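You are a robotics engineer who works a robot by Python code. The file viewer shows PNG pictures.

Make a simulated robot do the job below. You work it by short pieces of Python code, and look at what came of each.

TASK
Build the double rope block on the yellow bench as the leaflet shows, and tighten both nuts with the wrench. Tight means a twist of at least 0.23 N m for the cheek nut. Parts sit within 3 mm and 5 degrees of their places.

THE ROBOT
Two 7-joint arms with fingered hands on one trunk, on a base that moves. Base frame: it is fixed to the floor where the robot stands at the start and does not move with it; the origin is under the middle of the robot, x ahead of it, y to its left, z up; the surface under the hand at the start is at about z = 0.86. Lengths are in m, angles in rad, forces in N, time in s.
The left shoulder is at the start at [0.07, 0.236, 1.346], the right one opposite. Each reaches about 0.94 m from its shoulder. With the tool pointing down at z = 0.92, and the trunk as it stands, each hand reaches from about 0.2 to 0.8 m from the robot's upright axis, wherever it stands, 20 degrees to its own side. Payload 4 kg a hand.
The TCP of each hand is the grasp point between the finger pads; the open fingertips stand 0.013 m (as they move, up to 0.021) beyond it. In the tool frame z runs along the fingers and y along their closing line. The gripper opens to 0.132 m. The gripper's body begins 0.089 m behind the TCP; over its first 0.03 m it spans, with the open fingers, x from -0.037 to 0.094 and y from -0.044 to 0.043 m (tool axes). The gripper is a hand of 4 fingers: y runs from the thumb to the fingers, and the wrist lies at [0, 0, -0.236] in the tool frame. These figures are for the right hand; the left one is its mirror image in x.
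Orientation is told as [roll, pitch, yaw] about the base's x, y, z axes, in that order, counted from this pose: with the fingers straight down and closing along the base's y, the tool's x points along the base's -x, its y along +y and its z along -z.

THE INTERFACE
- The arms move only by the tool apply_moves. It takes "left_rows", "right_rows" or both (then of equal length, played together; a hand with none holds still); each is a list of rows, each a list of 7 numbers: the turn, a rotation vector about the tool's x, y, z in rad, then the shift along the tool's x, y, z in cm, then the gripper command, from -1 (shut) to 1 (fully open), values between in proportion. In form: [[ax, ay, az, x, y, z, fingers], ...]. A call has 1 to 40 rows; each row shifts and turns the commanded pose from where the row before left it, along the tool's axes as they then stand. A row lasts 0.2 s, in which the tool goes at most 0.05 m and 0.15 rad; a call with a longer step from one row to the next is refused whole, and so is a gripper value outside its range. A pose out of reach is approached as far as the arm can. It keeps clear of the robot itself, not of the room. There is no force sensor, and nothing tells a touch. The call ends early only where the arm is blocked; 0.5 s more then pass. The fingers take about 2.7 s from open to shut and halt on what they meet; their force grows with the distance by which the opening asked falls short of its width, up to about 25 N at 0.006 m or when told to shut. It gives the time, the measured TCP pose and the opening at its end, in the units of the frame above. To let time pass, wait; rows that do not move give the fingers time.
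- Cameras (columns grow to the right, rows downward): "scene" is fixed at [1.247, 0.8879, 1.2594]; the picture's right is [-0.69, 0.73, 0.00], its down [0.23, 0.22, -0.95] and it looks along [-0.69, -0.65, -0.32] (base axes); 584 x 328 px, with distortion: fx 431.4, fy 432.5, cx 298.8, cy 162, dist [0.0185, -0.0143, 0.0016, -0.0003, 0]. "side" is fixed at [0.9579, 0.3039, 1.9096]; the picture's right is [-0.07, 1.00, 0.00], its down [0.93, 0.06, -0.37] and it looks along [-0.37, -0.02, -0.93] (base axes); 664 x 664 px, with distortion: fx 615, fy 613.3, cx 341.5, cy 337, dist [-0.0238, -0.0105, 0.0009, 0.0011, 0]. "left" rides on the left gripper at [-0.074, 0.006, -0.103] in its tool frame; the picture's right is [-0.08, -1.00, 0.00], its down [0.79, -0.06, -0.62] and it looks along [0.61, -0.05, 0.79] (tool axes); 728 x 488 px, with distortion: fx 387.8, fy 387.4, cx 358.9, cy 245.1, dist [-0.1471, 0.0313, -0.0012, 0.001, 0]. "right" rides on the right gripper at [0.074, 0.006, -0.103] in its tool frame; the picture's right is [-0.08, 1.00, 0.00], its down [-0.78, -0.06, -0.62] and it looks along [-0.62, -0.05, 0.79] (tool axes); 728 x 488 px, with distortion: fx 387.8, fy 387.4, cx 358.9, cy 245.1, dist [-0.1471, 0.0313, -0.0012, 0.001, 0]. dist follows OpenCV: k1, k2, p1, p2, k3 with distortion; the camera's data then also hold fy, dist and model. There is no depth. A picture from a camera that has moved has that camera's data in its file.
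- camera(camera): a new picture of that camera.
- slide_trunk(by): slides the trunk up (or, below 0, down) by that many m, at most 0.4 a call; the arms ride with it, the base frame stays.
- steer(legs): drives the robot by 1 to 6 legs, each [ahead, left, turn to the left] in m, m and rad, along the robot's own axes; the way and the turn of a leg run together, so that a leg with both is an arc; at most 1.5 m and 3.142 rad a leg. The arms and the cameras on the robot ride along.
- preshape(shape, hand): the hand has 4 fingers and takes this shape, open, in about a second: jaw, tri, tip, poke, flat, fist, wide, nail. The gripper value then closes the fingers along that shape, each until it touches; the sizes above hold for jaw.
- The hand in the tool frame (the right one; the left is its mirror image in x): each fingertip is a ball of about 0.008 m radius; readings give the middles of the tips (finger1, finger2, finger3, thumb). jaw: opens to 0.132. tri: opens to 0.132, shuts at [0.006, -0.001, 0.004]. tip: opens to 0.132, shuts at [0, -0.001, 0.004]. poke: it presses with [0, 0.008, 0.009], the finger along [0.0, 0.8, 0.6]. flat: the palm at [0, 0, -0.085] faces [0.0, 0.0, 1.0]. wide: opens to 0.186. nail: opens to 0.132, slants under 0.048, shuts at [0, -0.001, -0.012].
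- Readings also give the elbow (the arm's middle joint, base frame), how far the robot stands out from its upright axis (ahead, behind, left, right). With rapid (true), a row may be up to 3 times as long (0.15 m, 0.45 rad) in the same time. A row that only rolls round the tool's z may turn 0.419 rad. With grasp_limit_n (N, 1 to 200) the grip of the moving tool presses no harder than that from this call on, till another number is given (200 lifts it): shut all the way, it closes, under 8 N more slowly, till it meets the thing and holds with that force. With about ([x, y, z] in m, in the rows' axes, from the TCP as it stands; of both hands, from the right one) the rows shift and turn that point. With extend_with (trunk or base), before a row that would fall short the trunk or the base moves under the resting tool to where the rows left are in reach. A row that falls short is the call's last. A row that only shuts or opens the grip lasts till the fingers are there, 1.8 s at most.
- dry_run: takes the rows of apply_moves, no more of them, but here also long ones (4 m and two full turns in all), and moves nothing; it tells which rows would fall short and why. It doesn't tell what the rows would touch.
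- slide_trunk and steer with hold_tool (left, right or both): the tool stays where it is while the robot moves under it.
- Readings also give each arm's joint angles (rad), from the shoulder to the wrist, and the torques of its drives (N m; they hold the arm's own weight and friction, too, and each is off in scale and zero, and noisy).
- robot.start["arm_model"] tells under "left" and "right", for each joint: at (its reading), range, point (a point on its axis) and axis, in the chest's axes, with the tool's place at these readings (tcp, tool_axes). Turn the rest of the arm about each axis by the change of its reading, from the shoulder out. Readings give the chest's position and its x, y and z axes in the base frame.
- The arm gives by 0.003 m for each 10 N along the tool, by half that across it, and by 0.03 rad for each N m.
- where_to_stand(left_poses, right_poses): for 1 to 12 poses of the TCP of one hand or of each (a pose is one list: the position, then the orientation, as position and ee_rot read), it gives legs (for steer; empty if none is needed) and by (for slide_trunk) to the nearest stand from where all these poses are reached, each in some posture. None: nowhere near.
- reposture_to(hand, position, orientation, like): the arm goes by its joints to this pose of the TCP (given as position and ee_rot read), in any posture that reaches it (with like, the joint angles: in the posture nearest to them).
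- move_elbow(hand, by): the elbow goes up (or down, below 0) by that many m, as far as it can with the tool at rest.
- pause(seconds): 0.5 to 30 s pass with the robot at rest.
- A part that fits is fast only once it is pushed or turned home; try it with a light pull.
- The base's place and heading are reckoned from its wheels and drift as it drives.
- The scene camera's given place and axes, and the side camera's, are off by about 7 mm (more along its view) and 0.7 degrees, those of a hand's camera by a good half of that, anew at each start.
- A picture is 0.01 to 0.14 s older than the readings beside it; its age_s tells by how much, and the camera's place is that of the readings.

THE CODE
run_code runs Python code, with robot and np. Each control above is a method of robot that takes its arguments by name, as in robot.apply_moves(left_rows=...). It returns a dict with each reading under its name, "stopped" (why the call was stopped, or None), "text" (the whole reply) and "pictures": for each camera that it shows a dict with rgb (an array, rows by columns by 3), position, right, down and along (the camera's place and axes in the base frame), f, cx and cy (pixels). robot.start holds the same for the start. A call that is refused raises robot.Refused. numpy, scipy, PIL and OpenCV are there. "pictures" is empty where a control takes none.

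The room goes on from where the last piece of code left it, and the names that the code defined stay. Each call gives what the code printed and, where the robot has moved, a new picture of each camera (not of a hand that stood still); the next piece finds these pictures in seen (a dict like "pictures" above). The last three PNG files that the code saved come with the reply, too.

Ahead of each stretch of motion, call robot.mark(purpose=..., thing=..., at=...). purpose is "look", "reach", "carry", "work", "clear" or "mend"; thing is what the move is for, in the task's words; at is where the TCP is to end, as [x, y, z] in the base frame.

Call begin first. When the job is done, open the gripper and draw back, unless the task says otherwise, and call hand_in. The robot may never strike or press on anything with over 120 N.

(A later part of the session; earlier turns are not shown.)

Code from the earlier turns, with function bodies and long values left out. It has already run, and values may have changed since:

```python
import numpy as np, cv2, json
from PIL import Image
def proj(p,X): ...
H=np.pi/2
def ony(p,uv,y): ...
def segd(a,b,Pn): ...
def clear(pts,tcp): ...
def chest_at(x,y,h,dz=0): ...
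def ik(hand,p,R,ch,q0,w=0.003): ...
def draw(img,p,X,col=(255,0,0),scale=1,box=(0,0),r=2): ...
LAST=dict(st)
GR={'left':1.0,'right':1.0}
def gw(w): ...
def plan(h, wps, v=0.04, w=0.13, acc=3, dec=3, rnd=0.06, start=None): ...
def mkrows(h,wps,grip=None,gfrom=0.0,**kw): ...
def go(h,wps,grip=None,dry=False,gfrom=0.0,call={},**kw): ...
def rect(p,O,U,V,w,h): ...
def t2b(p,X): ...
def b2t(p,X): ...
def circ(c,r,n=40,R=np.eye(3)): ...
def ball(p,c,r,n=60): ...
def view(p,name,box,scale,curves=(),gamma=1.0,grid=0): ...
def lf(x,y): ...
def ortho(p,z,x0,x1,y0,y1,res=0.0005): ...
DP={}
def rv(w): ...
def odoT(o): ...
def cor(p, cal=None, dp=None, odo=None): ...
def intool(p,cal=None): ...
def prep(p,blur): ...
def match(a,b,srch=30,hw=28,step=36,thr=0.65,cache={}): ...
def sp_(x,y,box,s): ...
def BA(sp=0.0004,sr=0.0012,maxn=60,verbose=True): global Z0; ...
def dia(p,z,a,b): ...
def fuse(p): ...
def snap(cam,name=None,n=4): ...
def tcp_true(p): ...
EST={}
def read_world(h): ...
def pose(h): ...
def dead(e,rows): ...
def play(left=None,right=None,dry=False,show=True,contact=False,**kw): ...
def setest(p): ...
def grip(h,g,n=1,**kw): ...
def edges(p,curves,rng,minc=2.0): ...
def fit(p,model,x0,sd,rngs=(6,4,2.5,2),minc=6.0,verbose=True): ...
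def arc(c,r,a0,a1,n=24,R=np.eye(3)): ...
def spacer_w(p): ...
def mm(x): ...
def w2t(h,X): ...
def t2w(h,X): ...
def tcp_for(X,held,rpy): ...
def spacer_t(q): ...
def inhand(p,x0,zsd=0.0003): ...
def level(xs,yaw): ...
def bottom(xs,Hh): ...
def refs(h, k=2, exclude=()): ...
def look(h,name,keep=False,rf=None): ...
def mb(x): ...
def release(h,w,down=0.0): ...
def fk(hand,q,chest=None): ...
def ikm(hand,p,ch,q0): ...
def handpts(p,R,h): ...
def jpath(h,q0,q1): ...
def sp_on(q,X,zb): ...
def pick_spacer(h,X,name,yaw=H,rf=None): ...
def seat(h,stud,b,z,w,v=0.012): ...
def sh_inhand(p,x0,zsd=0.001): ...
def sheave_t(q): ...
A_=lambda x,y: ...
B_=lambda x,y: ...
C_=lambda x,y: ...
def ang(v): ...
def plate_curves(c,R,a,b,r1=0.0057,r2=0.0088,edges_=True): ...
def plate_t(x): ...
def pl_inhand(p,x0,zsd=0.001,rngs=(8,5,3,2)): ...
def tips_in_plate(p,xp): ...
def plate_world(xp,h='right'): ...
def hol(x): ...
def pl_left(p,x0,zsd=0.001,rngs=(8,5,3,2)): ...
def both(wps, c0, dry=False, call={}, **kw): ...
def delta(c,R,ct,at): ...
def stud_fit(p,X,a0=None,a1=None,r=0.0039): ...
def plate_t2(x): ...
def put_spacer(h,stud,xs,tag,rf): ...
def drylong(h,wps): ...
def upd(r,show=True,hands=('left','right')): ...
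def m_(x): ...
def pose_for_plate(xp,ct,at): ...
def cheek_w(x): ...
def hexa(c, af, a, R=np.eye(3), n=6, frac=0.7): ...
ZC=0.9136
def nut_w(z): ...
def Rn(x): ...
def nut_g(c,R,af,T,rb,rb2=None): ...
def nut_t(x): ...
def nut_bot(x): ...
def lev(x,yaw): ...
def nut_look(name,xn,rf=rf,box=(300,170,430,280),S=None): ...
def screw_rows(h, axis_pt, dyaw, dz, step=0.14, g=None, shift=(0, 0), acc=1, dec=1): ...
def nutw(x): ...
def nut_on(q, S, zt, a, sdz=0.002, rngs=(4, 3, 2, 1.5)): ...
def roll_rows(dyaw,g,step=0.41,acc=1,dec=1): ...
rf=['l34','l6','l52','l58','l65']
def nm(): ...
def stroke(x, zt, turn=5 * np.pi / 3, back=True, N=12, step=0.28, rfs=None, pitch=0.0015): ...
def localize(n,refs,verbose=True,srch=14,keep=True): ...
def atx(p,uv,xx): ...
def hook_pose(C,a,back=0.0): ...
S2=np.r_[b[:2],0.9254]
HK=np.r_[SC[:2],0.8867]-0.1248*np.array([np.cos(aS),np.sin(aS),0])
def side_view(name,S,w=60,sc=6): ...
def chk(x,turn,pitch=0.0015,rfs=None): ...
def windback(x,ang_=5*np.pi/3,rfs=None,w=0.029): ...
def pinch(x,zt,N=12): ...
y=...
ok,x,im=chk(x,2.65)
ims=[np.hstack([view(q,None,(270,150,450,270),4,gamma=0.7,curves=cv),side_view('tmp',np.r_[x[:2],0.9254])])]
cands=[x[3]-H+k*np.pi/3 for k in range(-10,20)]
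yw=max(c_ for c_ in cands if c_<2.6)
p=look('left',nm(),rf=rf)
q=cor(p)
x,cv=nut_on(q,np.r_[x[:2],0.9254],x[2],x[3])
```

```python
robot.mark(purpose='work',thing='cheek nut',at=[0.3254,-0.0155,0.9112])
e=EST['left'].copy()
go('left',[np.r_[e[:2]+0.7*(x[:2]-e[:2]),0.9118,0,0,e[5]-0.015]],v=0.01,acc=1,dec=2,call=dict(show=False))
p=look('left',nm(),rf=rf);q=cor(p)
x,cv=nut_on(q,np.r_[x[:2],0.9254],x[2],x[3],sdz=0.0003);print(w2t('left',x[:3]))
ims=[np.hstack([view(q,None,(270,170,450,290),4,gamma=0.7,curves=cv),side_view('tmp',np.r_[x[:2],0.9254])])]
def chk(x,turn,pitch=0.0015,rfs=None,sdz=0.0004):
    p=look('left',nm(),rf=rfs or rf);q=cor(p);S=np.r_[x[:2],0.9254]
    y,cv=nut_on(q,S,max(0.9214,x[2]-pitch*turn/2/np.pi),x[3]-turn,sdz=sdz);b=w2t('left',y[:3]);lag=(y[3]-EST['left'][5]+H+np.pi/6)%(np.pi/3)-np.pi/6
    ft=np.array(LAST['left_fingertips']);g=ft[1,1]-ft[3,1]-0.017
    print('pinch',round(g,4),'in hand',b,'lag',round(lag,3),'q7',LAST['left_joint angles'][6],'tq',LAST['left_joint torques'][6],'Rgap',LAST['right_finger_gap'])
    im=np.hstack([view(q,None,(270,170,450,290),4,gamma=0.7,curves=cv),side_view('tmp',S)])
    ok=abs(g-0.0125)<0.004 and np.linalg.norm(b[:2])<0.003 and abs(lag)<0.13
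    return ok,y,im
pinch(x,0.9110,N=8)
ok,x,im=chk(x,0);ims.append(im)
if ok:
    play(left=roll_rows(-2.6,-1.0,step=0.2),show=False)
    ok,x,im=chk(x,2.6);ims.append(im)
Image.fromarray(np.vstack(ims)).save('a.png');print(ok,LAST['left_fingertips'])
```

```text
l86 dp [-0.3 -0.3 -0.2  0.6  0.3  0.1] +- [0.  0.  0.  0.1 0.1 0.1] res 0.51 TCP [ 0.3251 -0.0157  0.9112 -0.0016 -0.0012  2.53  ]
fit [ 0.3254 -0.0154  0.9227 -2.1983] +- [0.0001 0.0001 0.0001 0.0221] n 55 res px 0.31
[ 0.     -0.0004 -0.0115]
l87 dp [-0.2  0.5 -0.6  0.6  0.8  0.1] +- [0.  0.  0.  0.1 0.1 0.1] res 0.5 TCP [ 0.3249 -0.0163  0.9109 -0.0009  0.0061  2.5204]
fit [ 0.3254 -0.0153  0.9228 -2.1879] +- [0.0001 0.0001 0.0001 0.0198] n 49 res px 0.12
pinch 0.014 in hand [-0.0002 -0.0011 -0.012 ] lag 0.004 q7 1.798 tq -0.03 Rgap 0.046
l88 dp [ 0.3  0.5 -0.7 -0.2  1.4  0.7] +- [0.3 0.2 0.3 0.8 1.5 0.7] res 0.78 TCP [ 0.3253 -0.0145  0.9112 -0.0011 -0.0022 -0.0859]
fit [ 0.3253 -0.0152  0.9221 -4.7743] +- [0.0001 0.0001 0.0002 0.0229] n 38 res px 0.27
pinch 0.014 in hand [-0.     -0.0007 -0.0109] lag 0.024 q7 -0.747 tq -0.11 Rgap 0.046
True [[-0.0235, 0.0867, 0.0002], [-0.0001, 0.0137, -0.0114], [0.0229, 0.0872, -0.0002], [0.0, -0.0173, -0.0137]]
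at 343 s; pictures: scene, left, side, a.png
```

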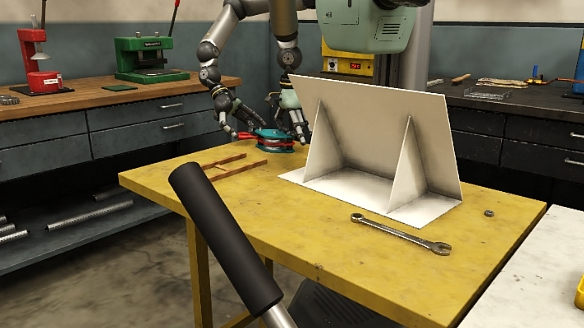

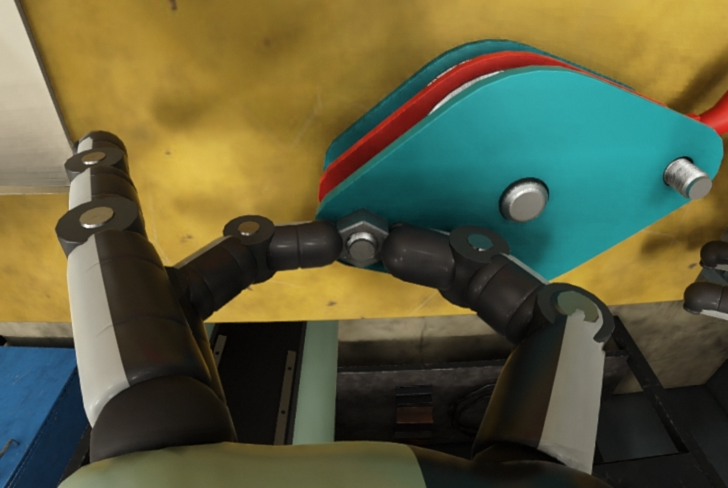

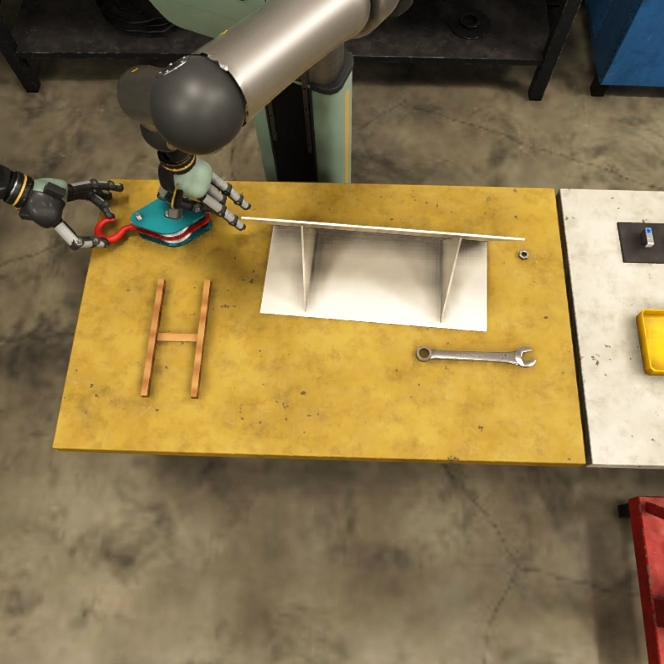

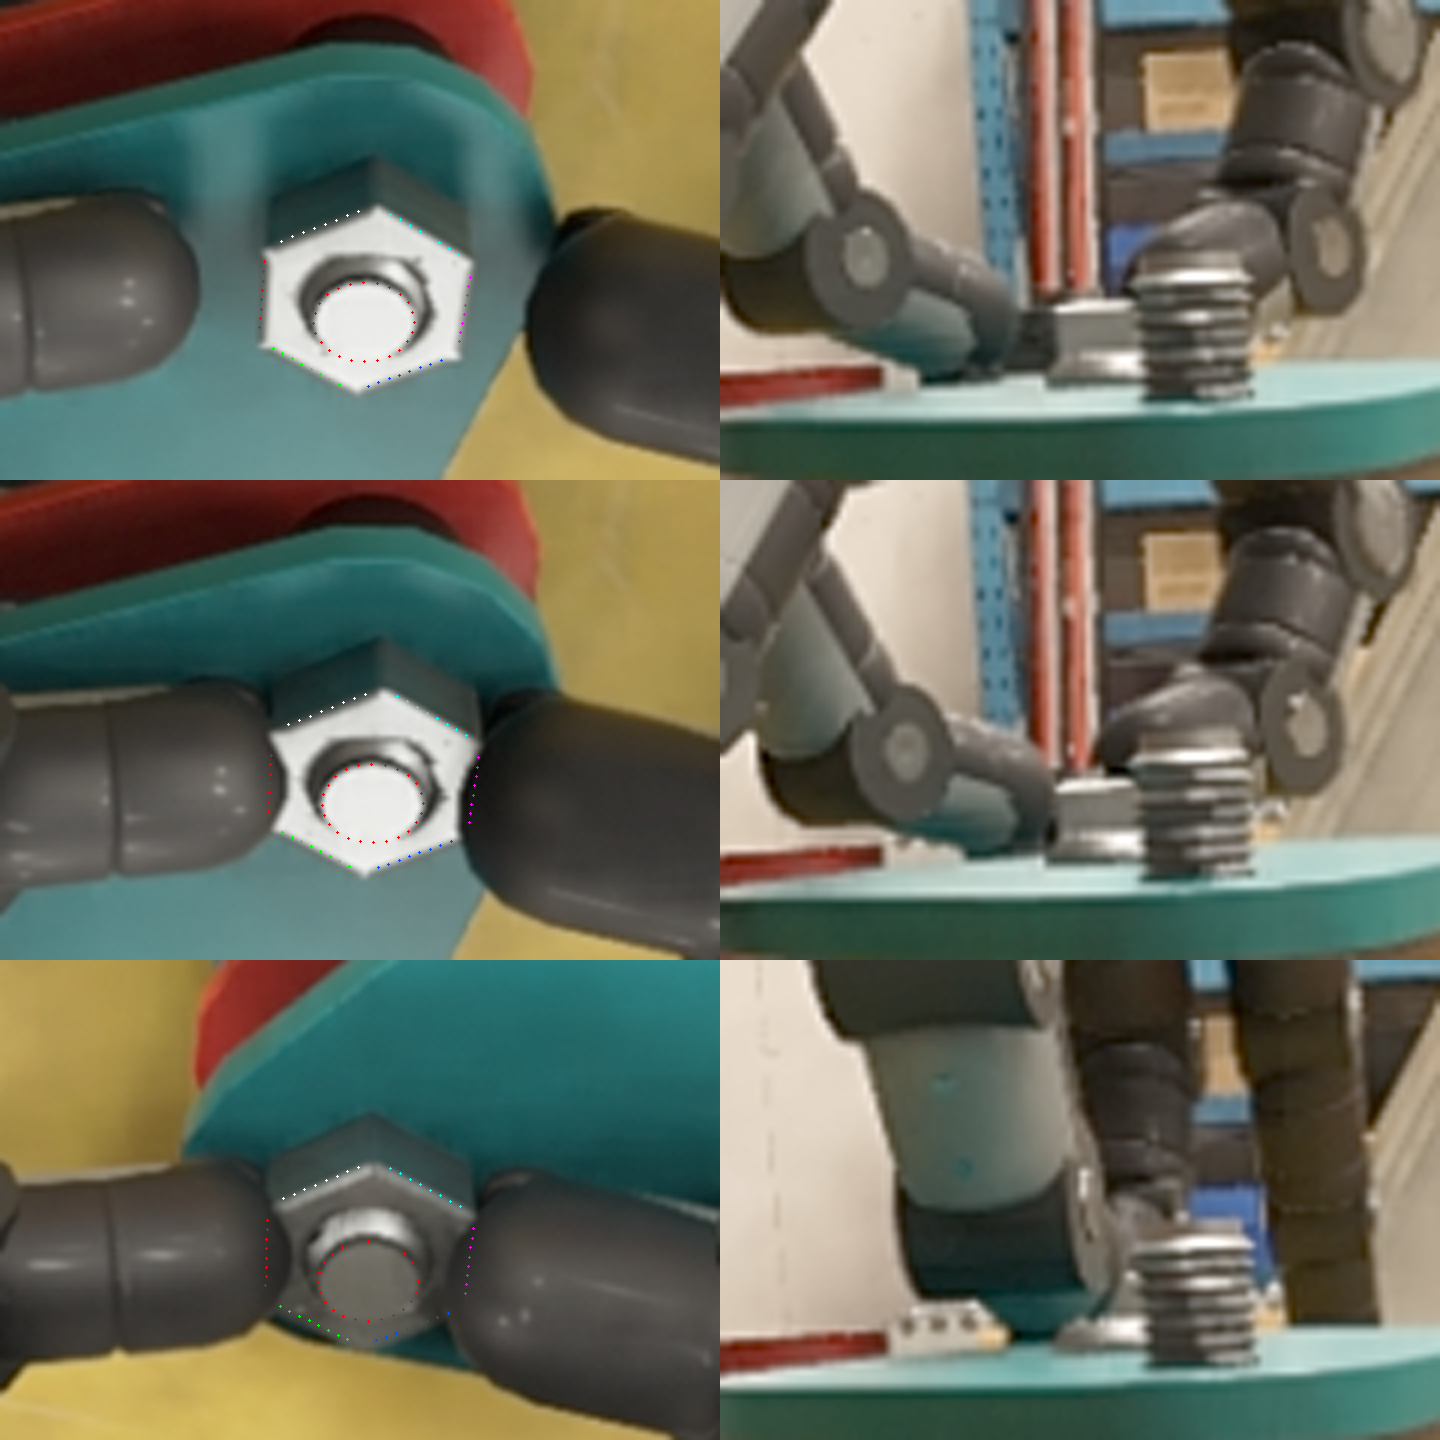

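```python
ims=[]
for k in range(3):
    play(left=roll_rows(-0.69,-1.0,step=0.2,acc=0,dec=1),show=False)
    ok,x,im=chk(x,0.69);ims.append(im)
    if not ok: break
Image.fromarray(np.vstack(ims)).save('a.png');print(ok,LAST['left_fingertips'],LAST['left_joint angles'])
```

```text
l89 dp [-0.1  0.1 -0.3 -0.4 -0.4  0.7] +- [0.2 0.2 0.1 0.7 0.8 0.5] res 0.54 TCP [ 0.3255 -0.0147  0.9107 -0.0025  0.0001 -0.7716]
fit [ 0.3249 -0.0151  0.9221 -5.4414] +- [0.0001 0.0001 0.0002 0.0254] n 51 res px 0.44
pinch 0.014 in hand [ 0.0001 -0.0007 -0.0113] lag 0.043 q7 -1.435 tq -0.14 Rgap 0.046
l90 dp [ 0.7  0.6 -0.2  0.8  0.6  3. ] +- [0.1 0.1 0.1 0.3 0.3 0.2] res 0.5 TCP [ 0.3259 -0.0155  0.9111  0.0035 -0.0021 -1.4582]
fit [ 0.3247 -0.0151  0.9219 -6.1542] +- [0.0001 0.0001 0.0001 0.0212] n 47 res px 0.3
pinch 0.0124 in hand [ 0.0005 -0.0012 -0.0108] lag 0.016 q7 -2.112 tq -0.13 Rgap 0.0455
l91 dp [ 1.2 -0.4 -1.1  0.5 -0.1  3.3] +- [0.1 0.1 0.1 0.4 0.2 0.2] res 0.71 TCP [ 0.3256 -0.0165  0.9111  0.0014 -0.0011 -2.1441]
fit [ 0.3247 -0.0154  0.9218 -6.842 ] +- [0.0001 0.0001 0.0001 0.0199] n 49 res px 0.19
pinch 0.0107 in hand [ 0.0005 -0.0014 -0.0107] lag 0.014 q7 -2.794 tq -0.2 Rgap 0.0455
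True [[-0.0229, 0.0876, -0.0009], [0.0004, 0.012, -0.0116], [0.0229, 0.0872, -0.0002], [-0.0004, -0.0157, -0.0131]] [1.82, -0.161, -2.213, 2.128, -0.859, -0.122, -2.794]
at 347 s; pictures: scene, left, side, a.png
```

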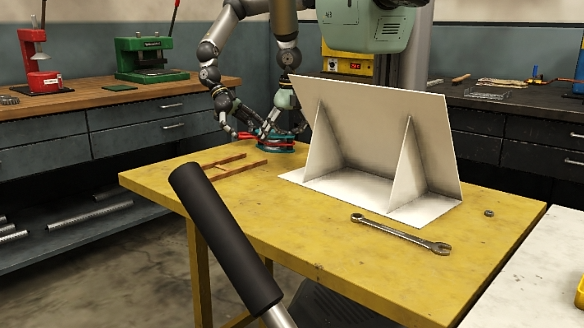

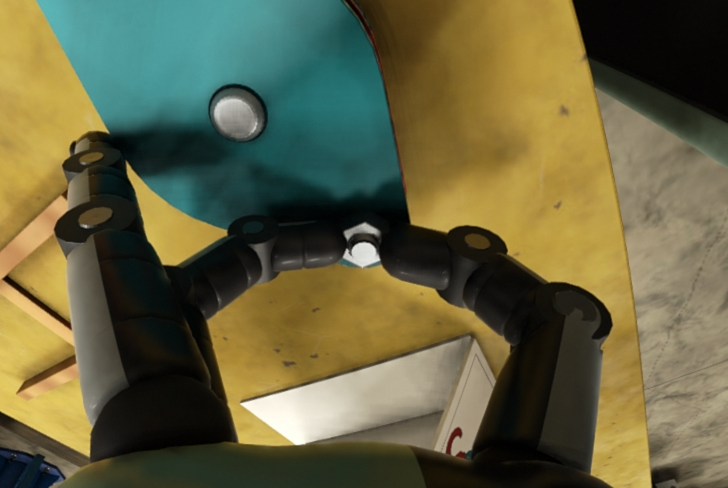

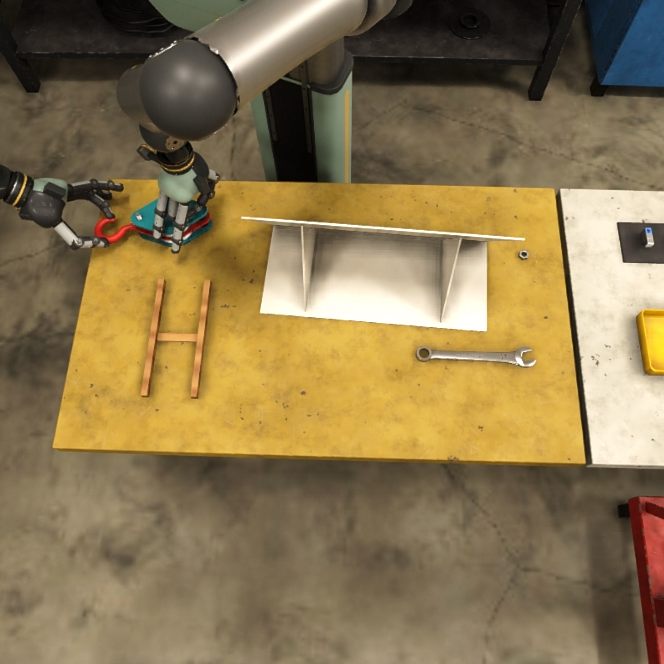

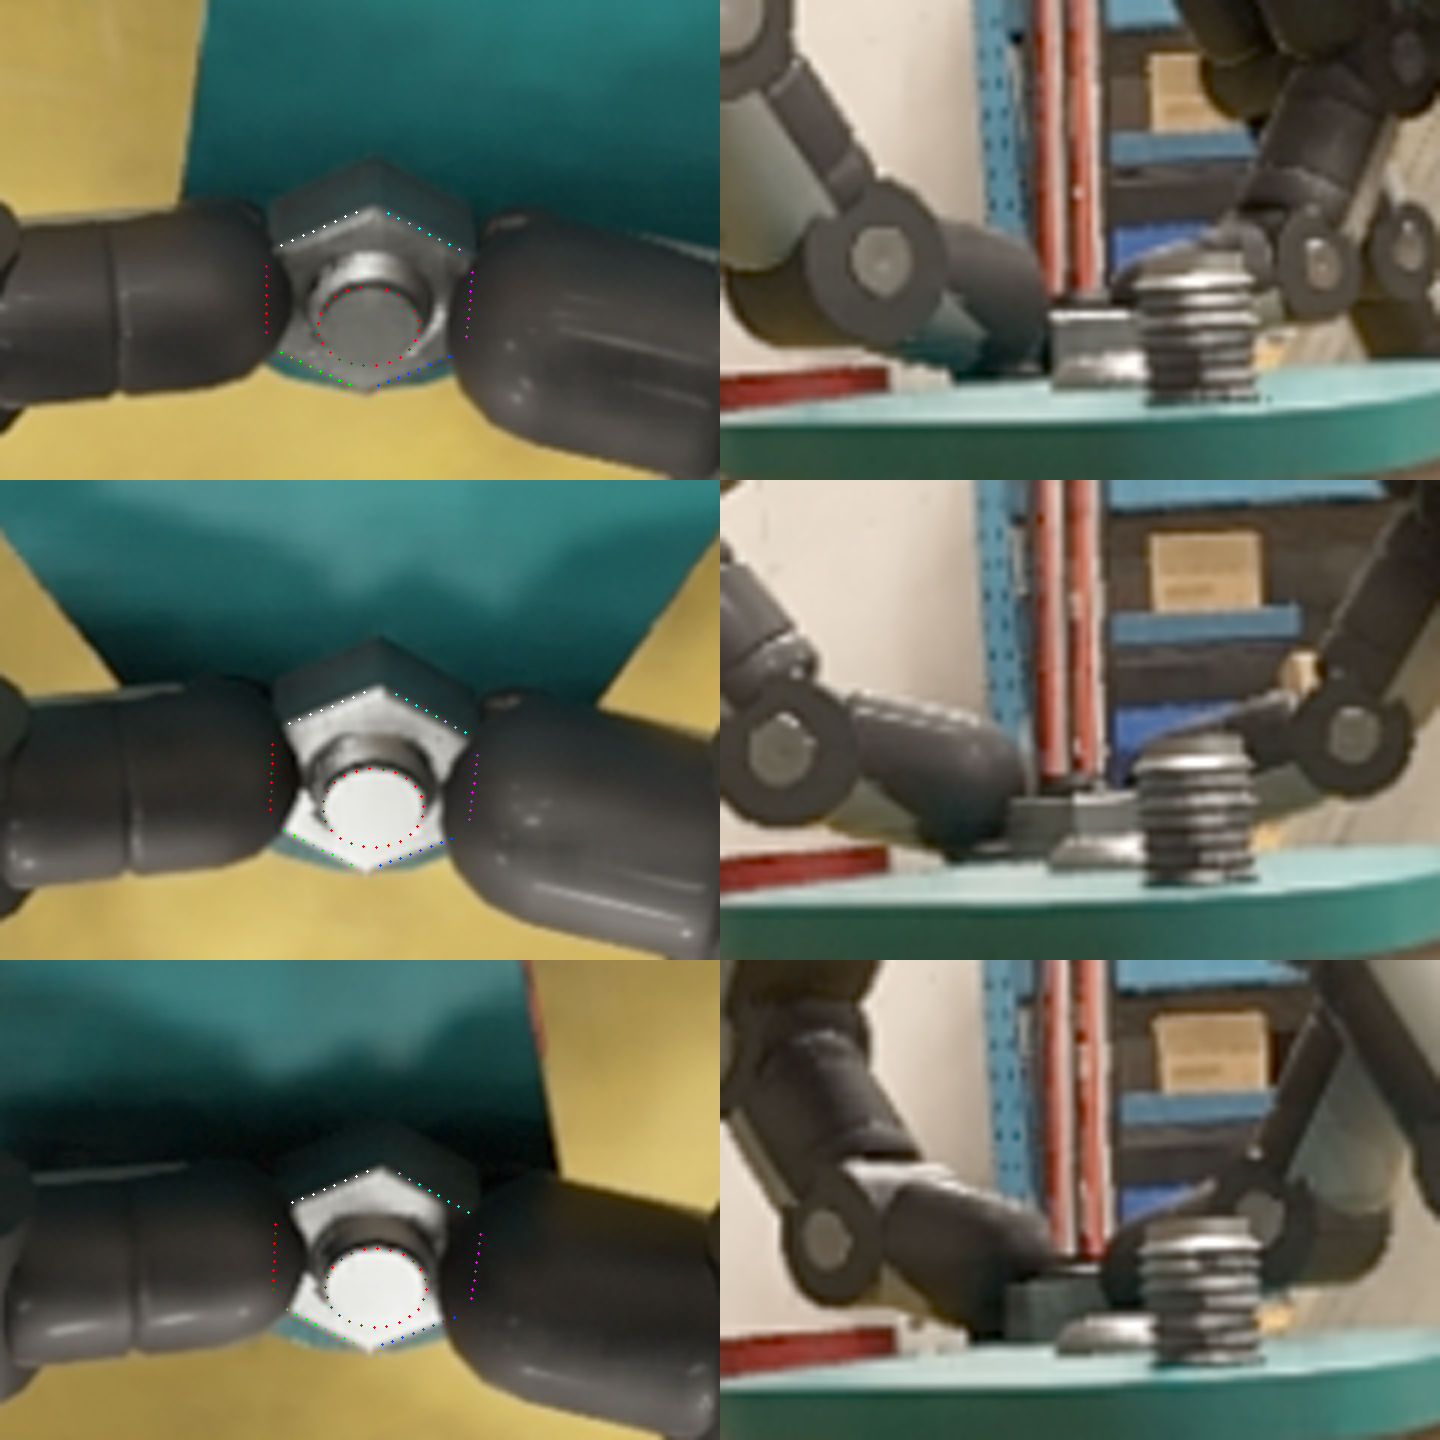

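```python
x,im=windback(x,4*np.pi/3,w=0.028)
pr=snap('right','r34',n=8);qr=cor(pr,dp=DP['r32']);S=np.r_[x[:2],0.9254];u=proj(qr,S).astype(int)
im2=np.ascontiguousarray(view(qr,None,(u[0]-30,u[1]-25,u[0]+30,u[1]+10),24,gamma=0.7)[::-1,::-1])
Image.fromarray(np.vstack([im,im2])).save('a.png');print(LAST['left_joint torques'],EST['left'])
```

```text
l92 dp [-0.2  0.2 -0.4 -0.7  0.3 -0.7] +- [0.  0.1 0.1 0.2 0.2 0.2] res 0.49 TCP [ 0.3251 -0.0159  0.9109  0.0028  0.0038  2.0475]
fit [ 0.3246 -0.0156  0.9218 -6.8187] +- [0.0001 0.0001 0.0001 0.0167] n 69 res px 0.33
free [-0.0005  0.0004 -0.011 ]
[14.54, 0.11, 7.71, 1.79, 0.16, 0.01, -0.08] [ 0.3251 -0.0159  0.9109  0.0028  0.0038  2.0475]
at 351 s; pictures: scene, left, side, a.png
```

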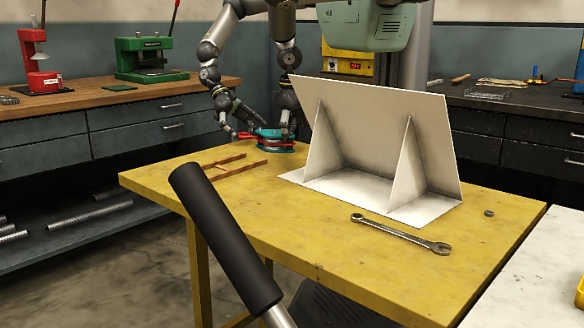

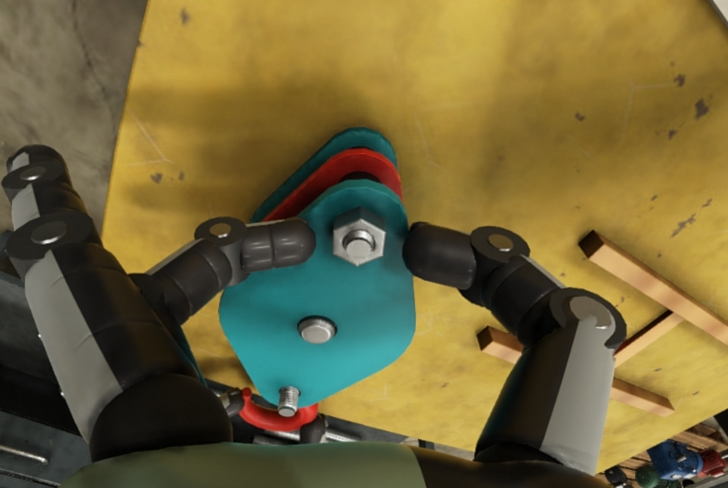

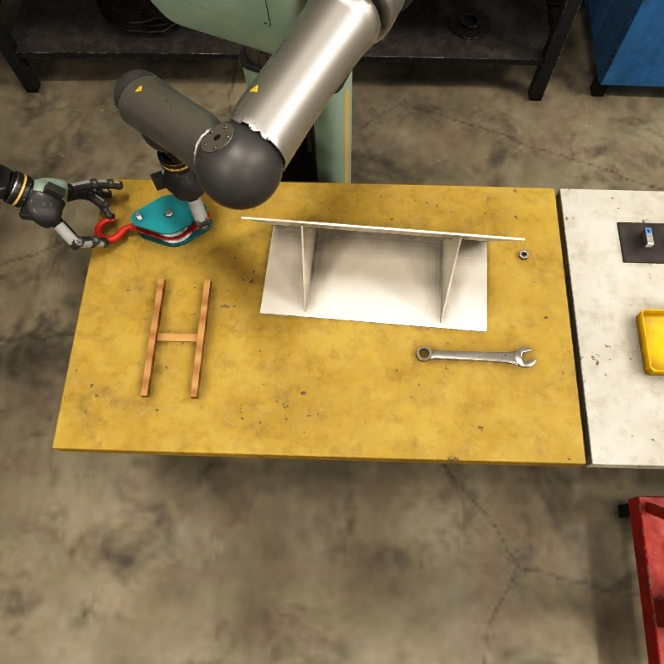

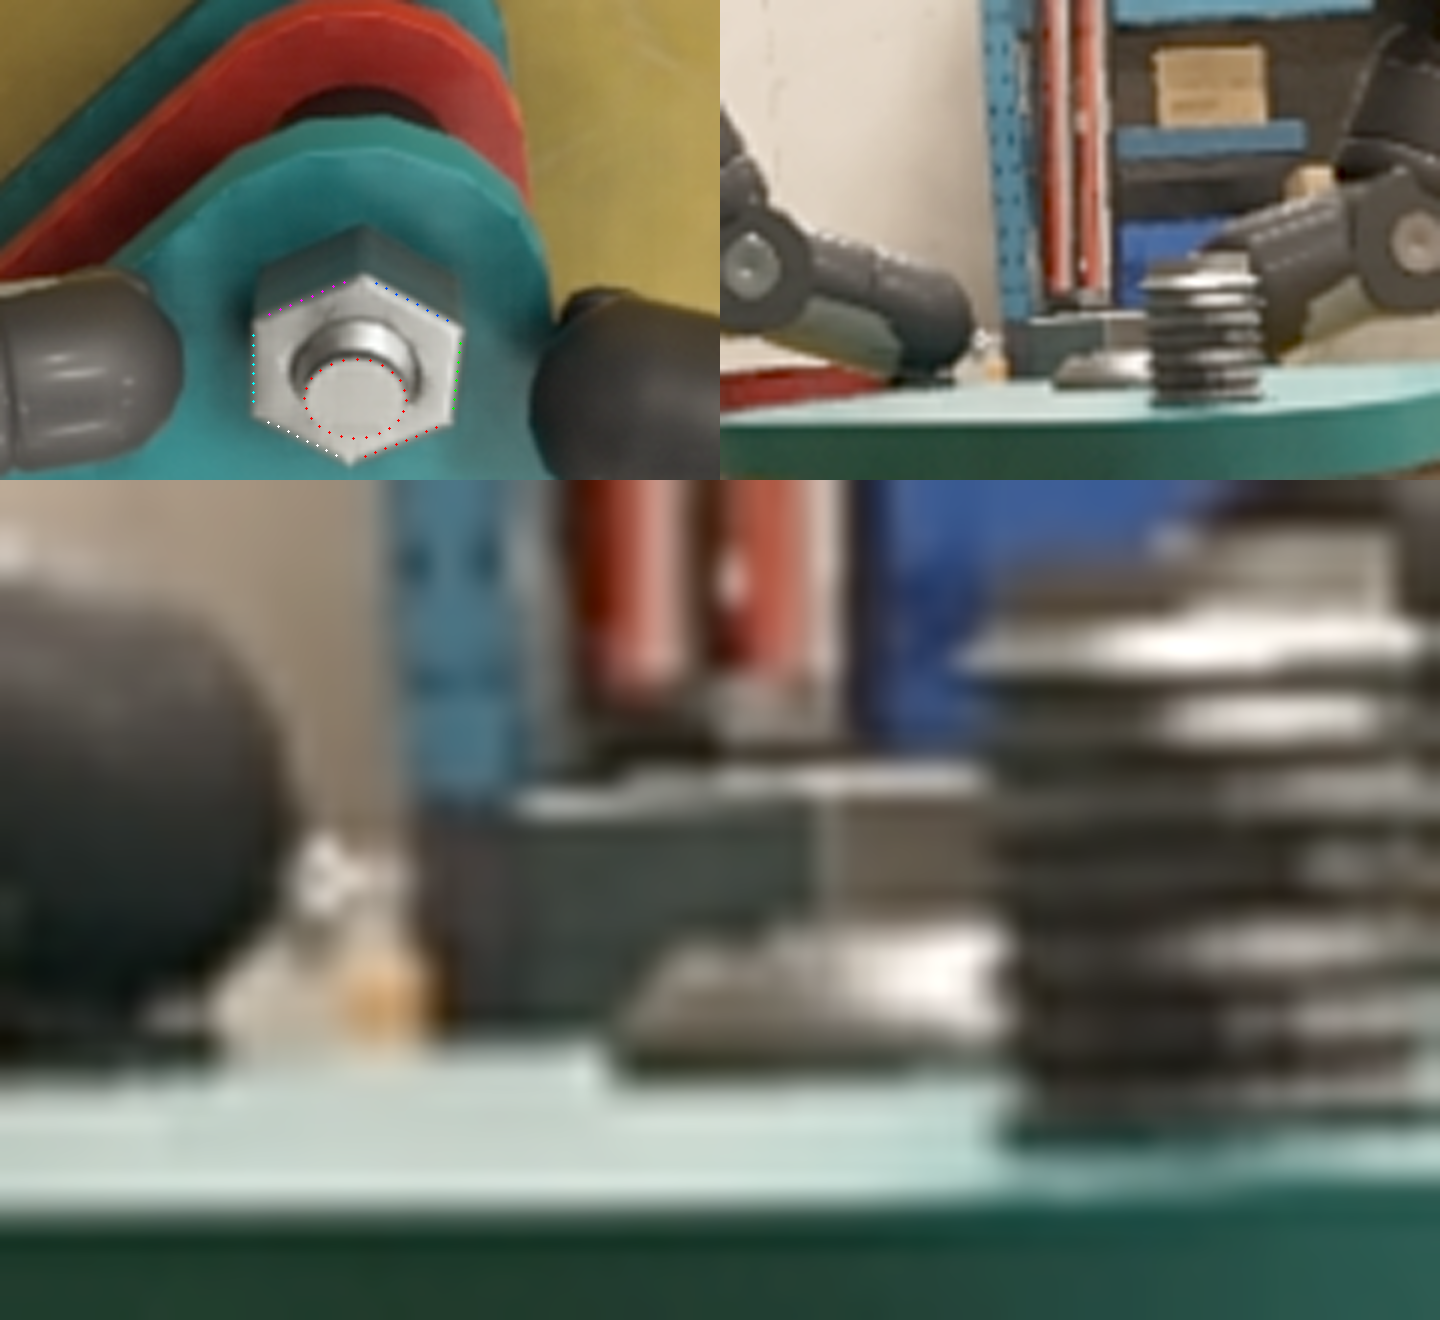

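```python
pinch(x,0.9108,N=8)
ims=[];tot=0
for k in range(6):
    play(left=roll_rows(-0.45,-1.0,step=0.18,acc=0,dec=1),show=False);tot+=0.45
    a0=x[3];ok,x,im=chk(x,0.45);ims.append(im);print('nut turned',round(a0-x[3],3))
    if not ok: break
Image.fromarray(np.vstack(ims[-3:])).save('a.png');print(ok,tot,LAST['left_fingertips'],LAST['left_joint angles'])
```

```text
l93 dp [ 0.2  0.2  0.5 -0.9  1.6  1.3] +- [0.1 0.1 0.1 0.3 0.2 0.1] res 0.47 TCP [ 0.3236 -0.0153  0.9114 -0.      0.0024  1.6149]
fit [ 0.3248 -0.0156  0.9218 -7.3145] +- [0.0001 0.0001 0.0001 0.0242] n 50 res px 0.44
pinch 0.0117 in hand [ 0.0004 -0.0012 -0.0103] lag -0.028 q7 0.876 tq -0.06 Rgap 0.0453
nut turned 0.496
l94 dp [-0.3  0.   0.1 -0.5  0.5  2.8] +- [0.1 0.1 0.1 0.4 0.4 0.3] res 0.51 TCP [ 0.3237 -0.0148  0.9114 -0.0013 -0.0013  1.1693]
fit [ 0.3247 -0.0153  0.9213 -7.7061] +- [0.0001 0.0001 0.0002 0.0215] n 40 res px 0.28
pinch 0.0117 in hand [ 0.     -0.0012 -0.0099] lag 0.026 q7 0.452 tq -0.08 Rgap 0.0453
nut turned 0.392
l95 dp [-0.5 -0.6  0.7  1.3  2.3  1.5] +- [0.1 0.1 0.1 0.5 0.5 0.3] res 0.53 TCP [ 0.3244 -0.0146  0.9115  0.0011  0.0036  0.7206]
fit [ 0.3249 -0.0154  0.9212 -8.1844] +- [0.0001 0.0001 0.0002 0.0217] n 44 res px 0.22
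pinch 0.0117 in hand [ 0.0002 -0.001  -0.0097] lag -0.004 q7 0.009 tq -0.07 Rgap 0.0453
nut turned 0.478
l96 dp [ 0.1  0.1  0.5 -0.5  1.8  0.4] +- [0.2 0.2 0.1 0.9 0.9 0.6] res 0.67 TCP [ 0.3247 -0.0142  0.9117  0.0014  0.0008  0.2683]
fit [ 0.3255 -0.0149  0.9223 -8.6414] +- [0.0001 0.0001 0.0002 0.0231] n 32 res px 0.25
pinch 0.0117 in hand [-0.0006 -0.0009 -0.0107] lag -0.009 q7 -0.424 tq -0.17 Rgap 0.0453
nut turned 0.457
l97 dp [-0.3 -0.2 -0.7 -0.3  0.3 -0.9] +- [0.2 0.2 0.2 0.7 1.  0.6] res 0.72 TCP [ 0.3252 -0.0139  0.9142 -0.0015 -0.0037 -0.1826]
fit [ 0.3259 -0.0154  0.9222 -9.0422] +- [0.0002 0.0001 0.0002 0.0282] n 31 res px 0.38
pinch 0.0094 in hand [-0.001  -0.0013 -0.0079] lag 0.042 q7 -0.86 tq -0.15 Rgap 0.027
nut turned 0.401
l98 dp [-0.7  0.5 -0.6 -0.6  0.1 -0. ] +- [0.2 0.2 0.2 1.2 1.  0.6] res 0.6 TCP [ 0.3252 -0.012   0.9145 -0.0029 -0.0059 -0.6352]
fit [ 0.3251 -0.0151  0.9217 -9.4369] +- [0.0001 0.0001 0.0002 0.0417] n 27 res px 0.41
pinch 0.0083 in hand [-0.0018 -0.0026 -0.0072] lag 0.099 q7 -1.3 tq -0.15 Rgap 0.0113
nut turned 0.395
False 2.7 [[-0.0236, 0.088, -0.0012], [-0.0003, 0.0107, -0.0136], [0.0231, 0.0786, 0.0027], [-0.0001, -0.0146, -0.0131]] [1.777, -0.133, -2.189, 2.128, -0.911, -0.147, -1.3]
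at 363 s; pictures: scene, right, left, side, a.png
```

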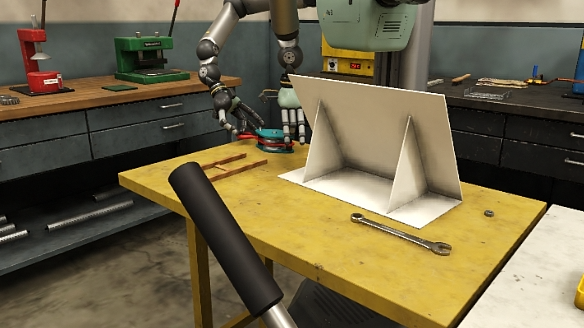

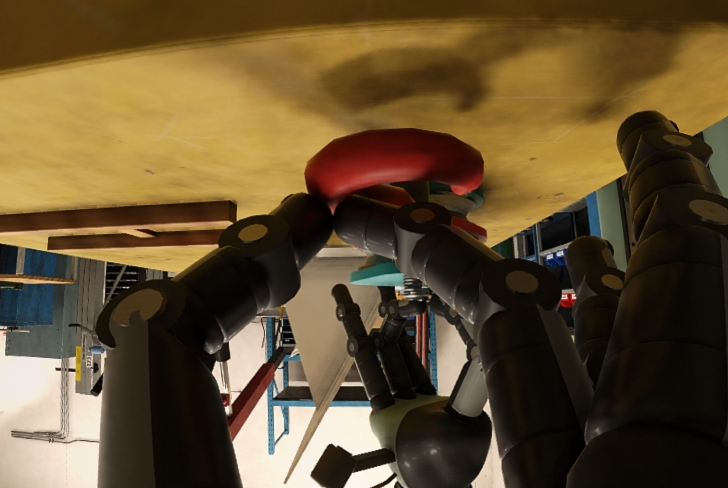

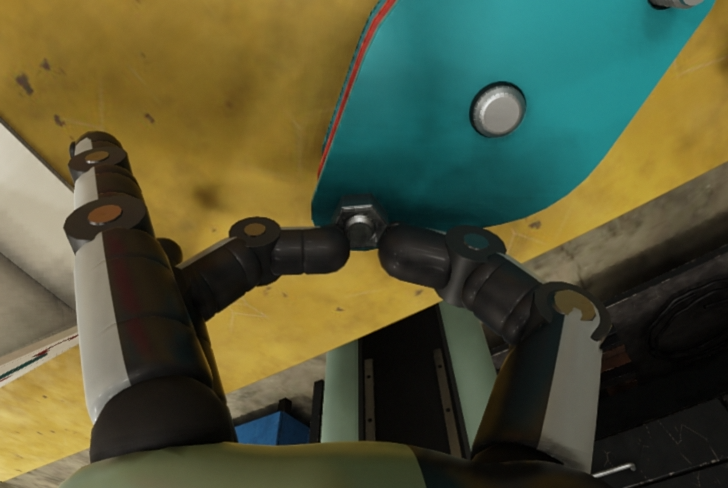

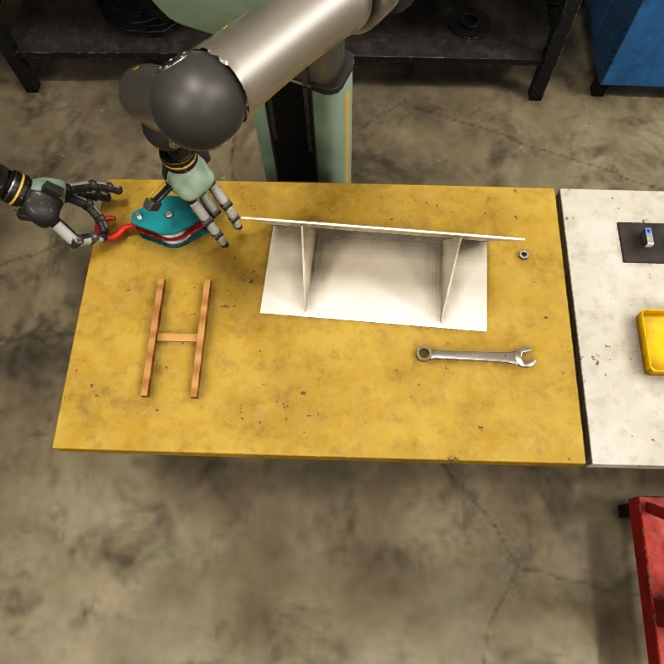

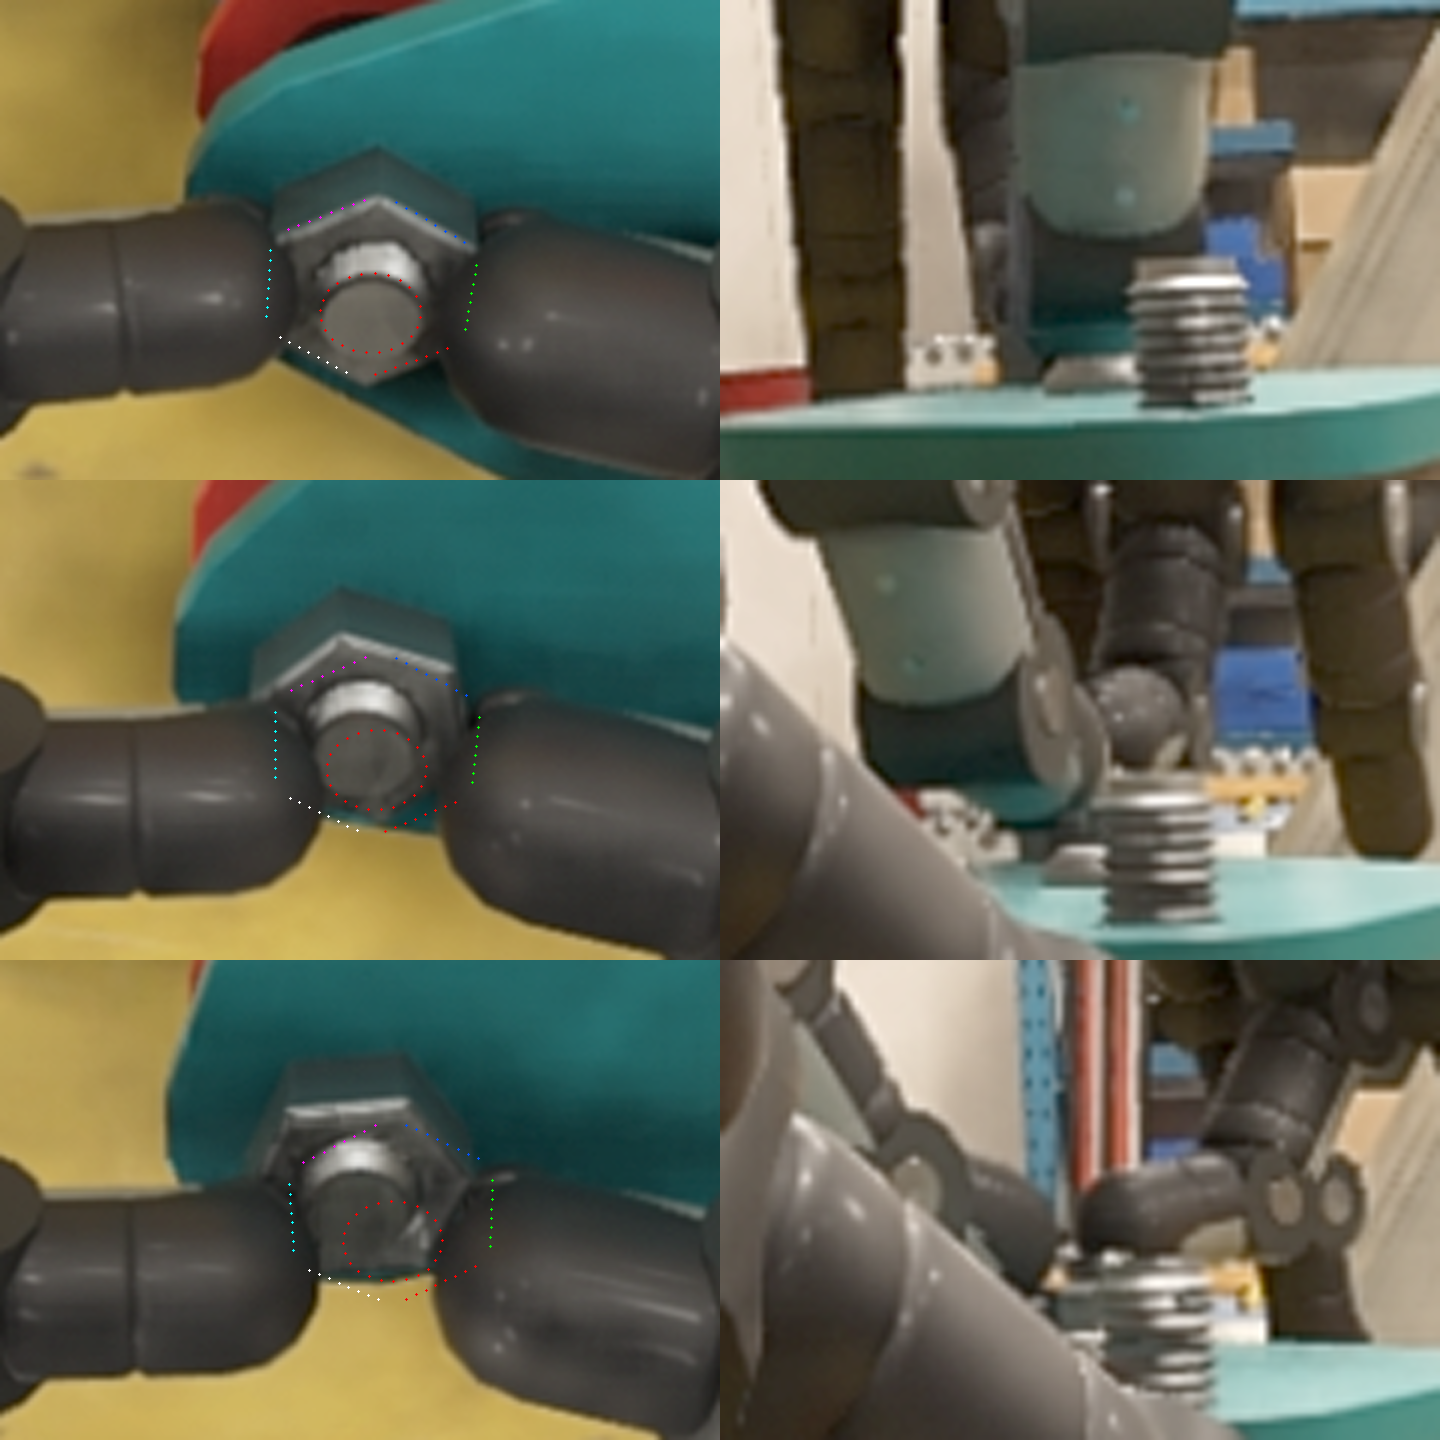

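```python
print(LAST['text'])
pr=snap('right','r35');old=EST['right'].copy();localize('r35',['r1','r4','l34','l52','r29'],keep=False);qr=cor(pr);print(old)
view(qr,'a.png',(220,100,560,330),3.2,curves=[circ(HK,0.028),circ(HK,0.001),circ(np.r_[S2[:2],ZC],0.0057),circ(S2,0.0041)],gamma=0.55)
```

```text
t: 362.6
left_position: [0.326, -0.0132, 0.915]
left_ee_rot: [-0.002, -0.006, -0.637]
left_finger_gap: 0.012
left_shape: nail
left_fingertips: [[-0.0236, 0.088, -0.0012], [-0.0003, 0.0107, -0.0136], [0.0231, 0.0786, 0.0027], [-0.0001, -0.0146, -0.0131]]
left_joint angles: [1.777, -0.133, -2.189, 2.128, -0.911, -0.147, -1.3]
left_joint torques: [12.98, 1.36, 7.33, -1.46, 1.42, -1.13, -0.15]
left_elbow: [0.4997, 0.1202, 1.4011]
right_position: [0.3691, -0.1949, 0.9012]
right_ee_rot: [-0.04, -0.756, 1.623]
right_finger_gap: 0.0113
right_shape: tip
right_fingertips: [[0.0225, 0.0822, 0.0024], [0.0002, -0.003, 0.0007], [-0.023, 0.0786, 0.0027], [-0.0001, -0.0202, 0.0008]]
right_joint angles: [1.379, 1.049, -2.014, 1.829, -0.691, 0.457, -1.176]
right_joint torques: [1.0, 2.74, -3.34, -1.89, -3.65, -1.43, 0.08]
right_elbow: [0.1354, -0.4765, 1.2986]
left joints allow a turn about the tool's z of: [1.745, -4.363]
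trunk travel left (down, up): [-0.83, 0.11]
robot x, y, heading: [0.0603, 0.0991, -0.334]
stands out: [0.502, 0.288, 0.301, 0.602]
chest position: [0.0623, 0.0996, 1.3522]
chest axes: [[0.9447, -0.328, -0.0015], [0.328, 0.9447, -0.0003], [0.0016, -0.0002, 1.0]]
r35 dp [-0.1  0.4  0.8 -0.7 -0.6  1.4] +- [0.1 0.  0.  0.1 0.1 0.3] res 0.83 TCP [ 0.3698 -0.1939  0.9013 -0.0404 -0.756   1.6275]
[ 0.3631 -0.1959  0.8915  0.004  -0.7534  1.5973]
at 363 s; pictures: a.png
```

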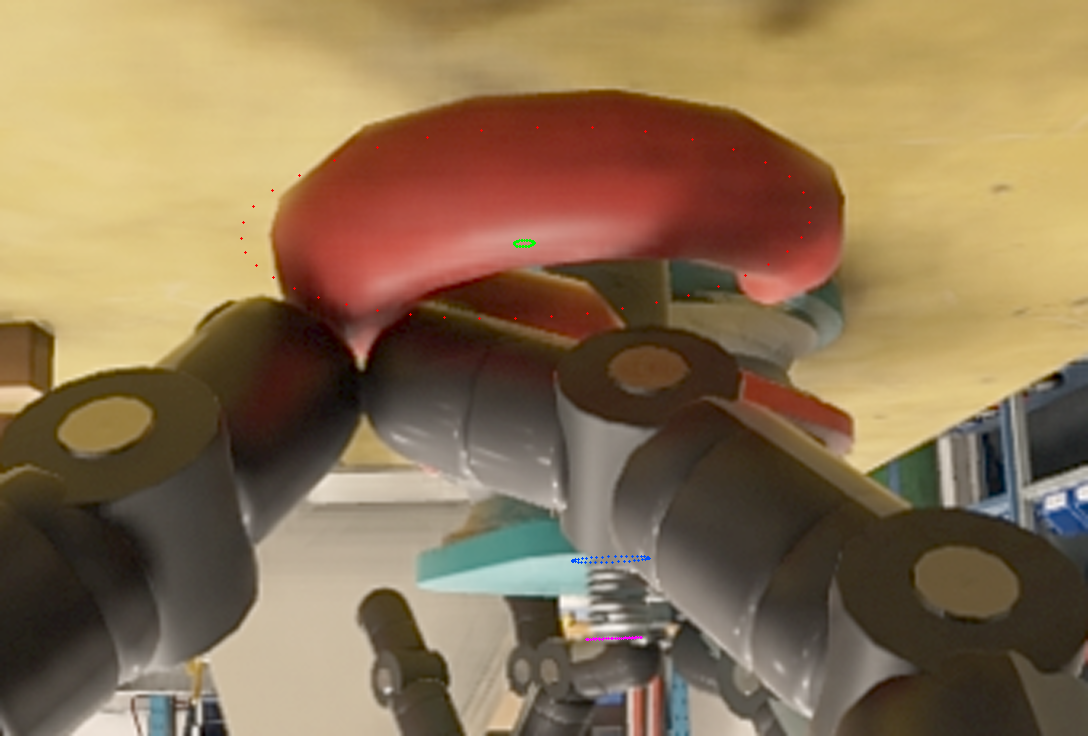

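```python
robot.mark(purpose='clear',thing='rope block',at=[0.398,-0.332,1.0])
EST['right']=old-np.array([0,0,0.0014,0,0,0])
er=EST['right'].copy()
Rr=mkrows('right',[er+[0.005,0.0,0.02,0,0,0]],v=0.006,acc=0,dec=0)
play(right=Rr)
EST['left']=np.r_[0.3248,-0.0153,0.911,0,0,EST['left'][5]]
play(left=[[0]*6+[gw(0.03)]],show=False)
EST['left']=read_world('left');EST['right']=read_world('right')
e=EST['left'].copy();er=EST['right'].copy()
L=mkrows('left',[np.r_[e[:2],0.945,0,0,e[5]],np.r_[e[0]+0.01,e[1]-0.015,0.97,0,0,e[5]+0.6]],v=0.015,w=0.14,rnd=0.02,acc=1,dec=1,grip=gw(0.028))
Rr=mkrows('right',[er+[0.005,-0.03,0.04,0,0.1,0],np.r_[0.398,-0.332,1.0,0,0,H]],v=0.03,w=0.12,rnd=0.03,acc=1,dec=2)
play(left=L,right=Rr)
p=look('left',nm(),rf=rf);q=cor(p)
for a0 in (0,0.35,0.7):
    y,cv=nut_on(q,np.array([0.3248,-0.0153,0.9254]),0.9214,a0,sdz=0.0004)
view(q,'a.png',(0,0,728,488),1.6,curves=cv)
```

```text
right [0.3651, -0.1952, 0.9091] [0.002, -0.752, 1.595] gap 0.0001 q [1.4, 1.051, -2.005, 1.85, -0.731, 0.459, -1.145] clr 0.274
t 364.7 chest z 1.3529
 read-plan [-1.6  1.5 -1.  -2.   1.4  0.3]
left [0.334, -0.0317, 0.9667] [0.002, 0.008, -0.036] gap 0.03 q [1.834, -0.072, -2.039, 2.136, -1.019, -0.019, -0.705] clr 0.114
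right [0.3978, -0.3334, 1.0003] [0.004, -0.003, 1.573] gap 0.0001 q [1.81, 0.972, -2.009, 2.011, -1.3, 0.021, -0.895] clr 0.411
t 368.4 chest z 1.3528
 read-plan [ 0.9  0.4 -3.3  2.   8.   4. ]
 read-plan [ 1.5 -0.5  0.3  4.  -3.   4.8]
l99 dp [ 0.1 -0.1 -1.3  0.6  1.   0.2] +- [0.2 0.2 0.1 0.7 1.1 0.4] res 0.68 TCP [ 0.3349 -0.0308  0.9656  0.0026  0.009  -0.0327]
fit [ 0.3235 -0.0154  0.9181 -0.3228] +- [0.0002 0.0002 0.0004 0.0411] n 31 res px 0.41
fit [ 0.3242 -0.0143  0.9207  0.5346] +- [0.0002 0.0001 0.0005 0.0659] n 27 res px 0.52
fit [ 0.3234 -0.0156  0.918   0.7514] +- [0.0002 0.0001 0.0004 0.0419] n 30 res px 0.34
at 368 s; pictures: scene, right, left, side, a.png
```

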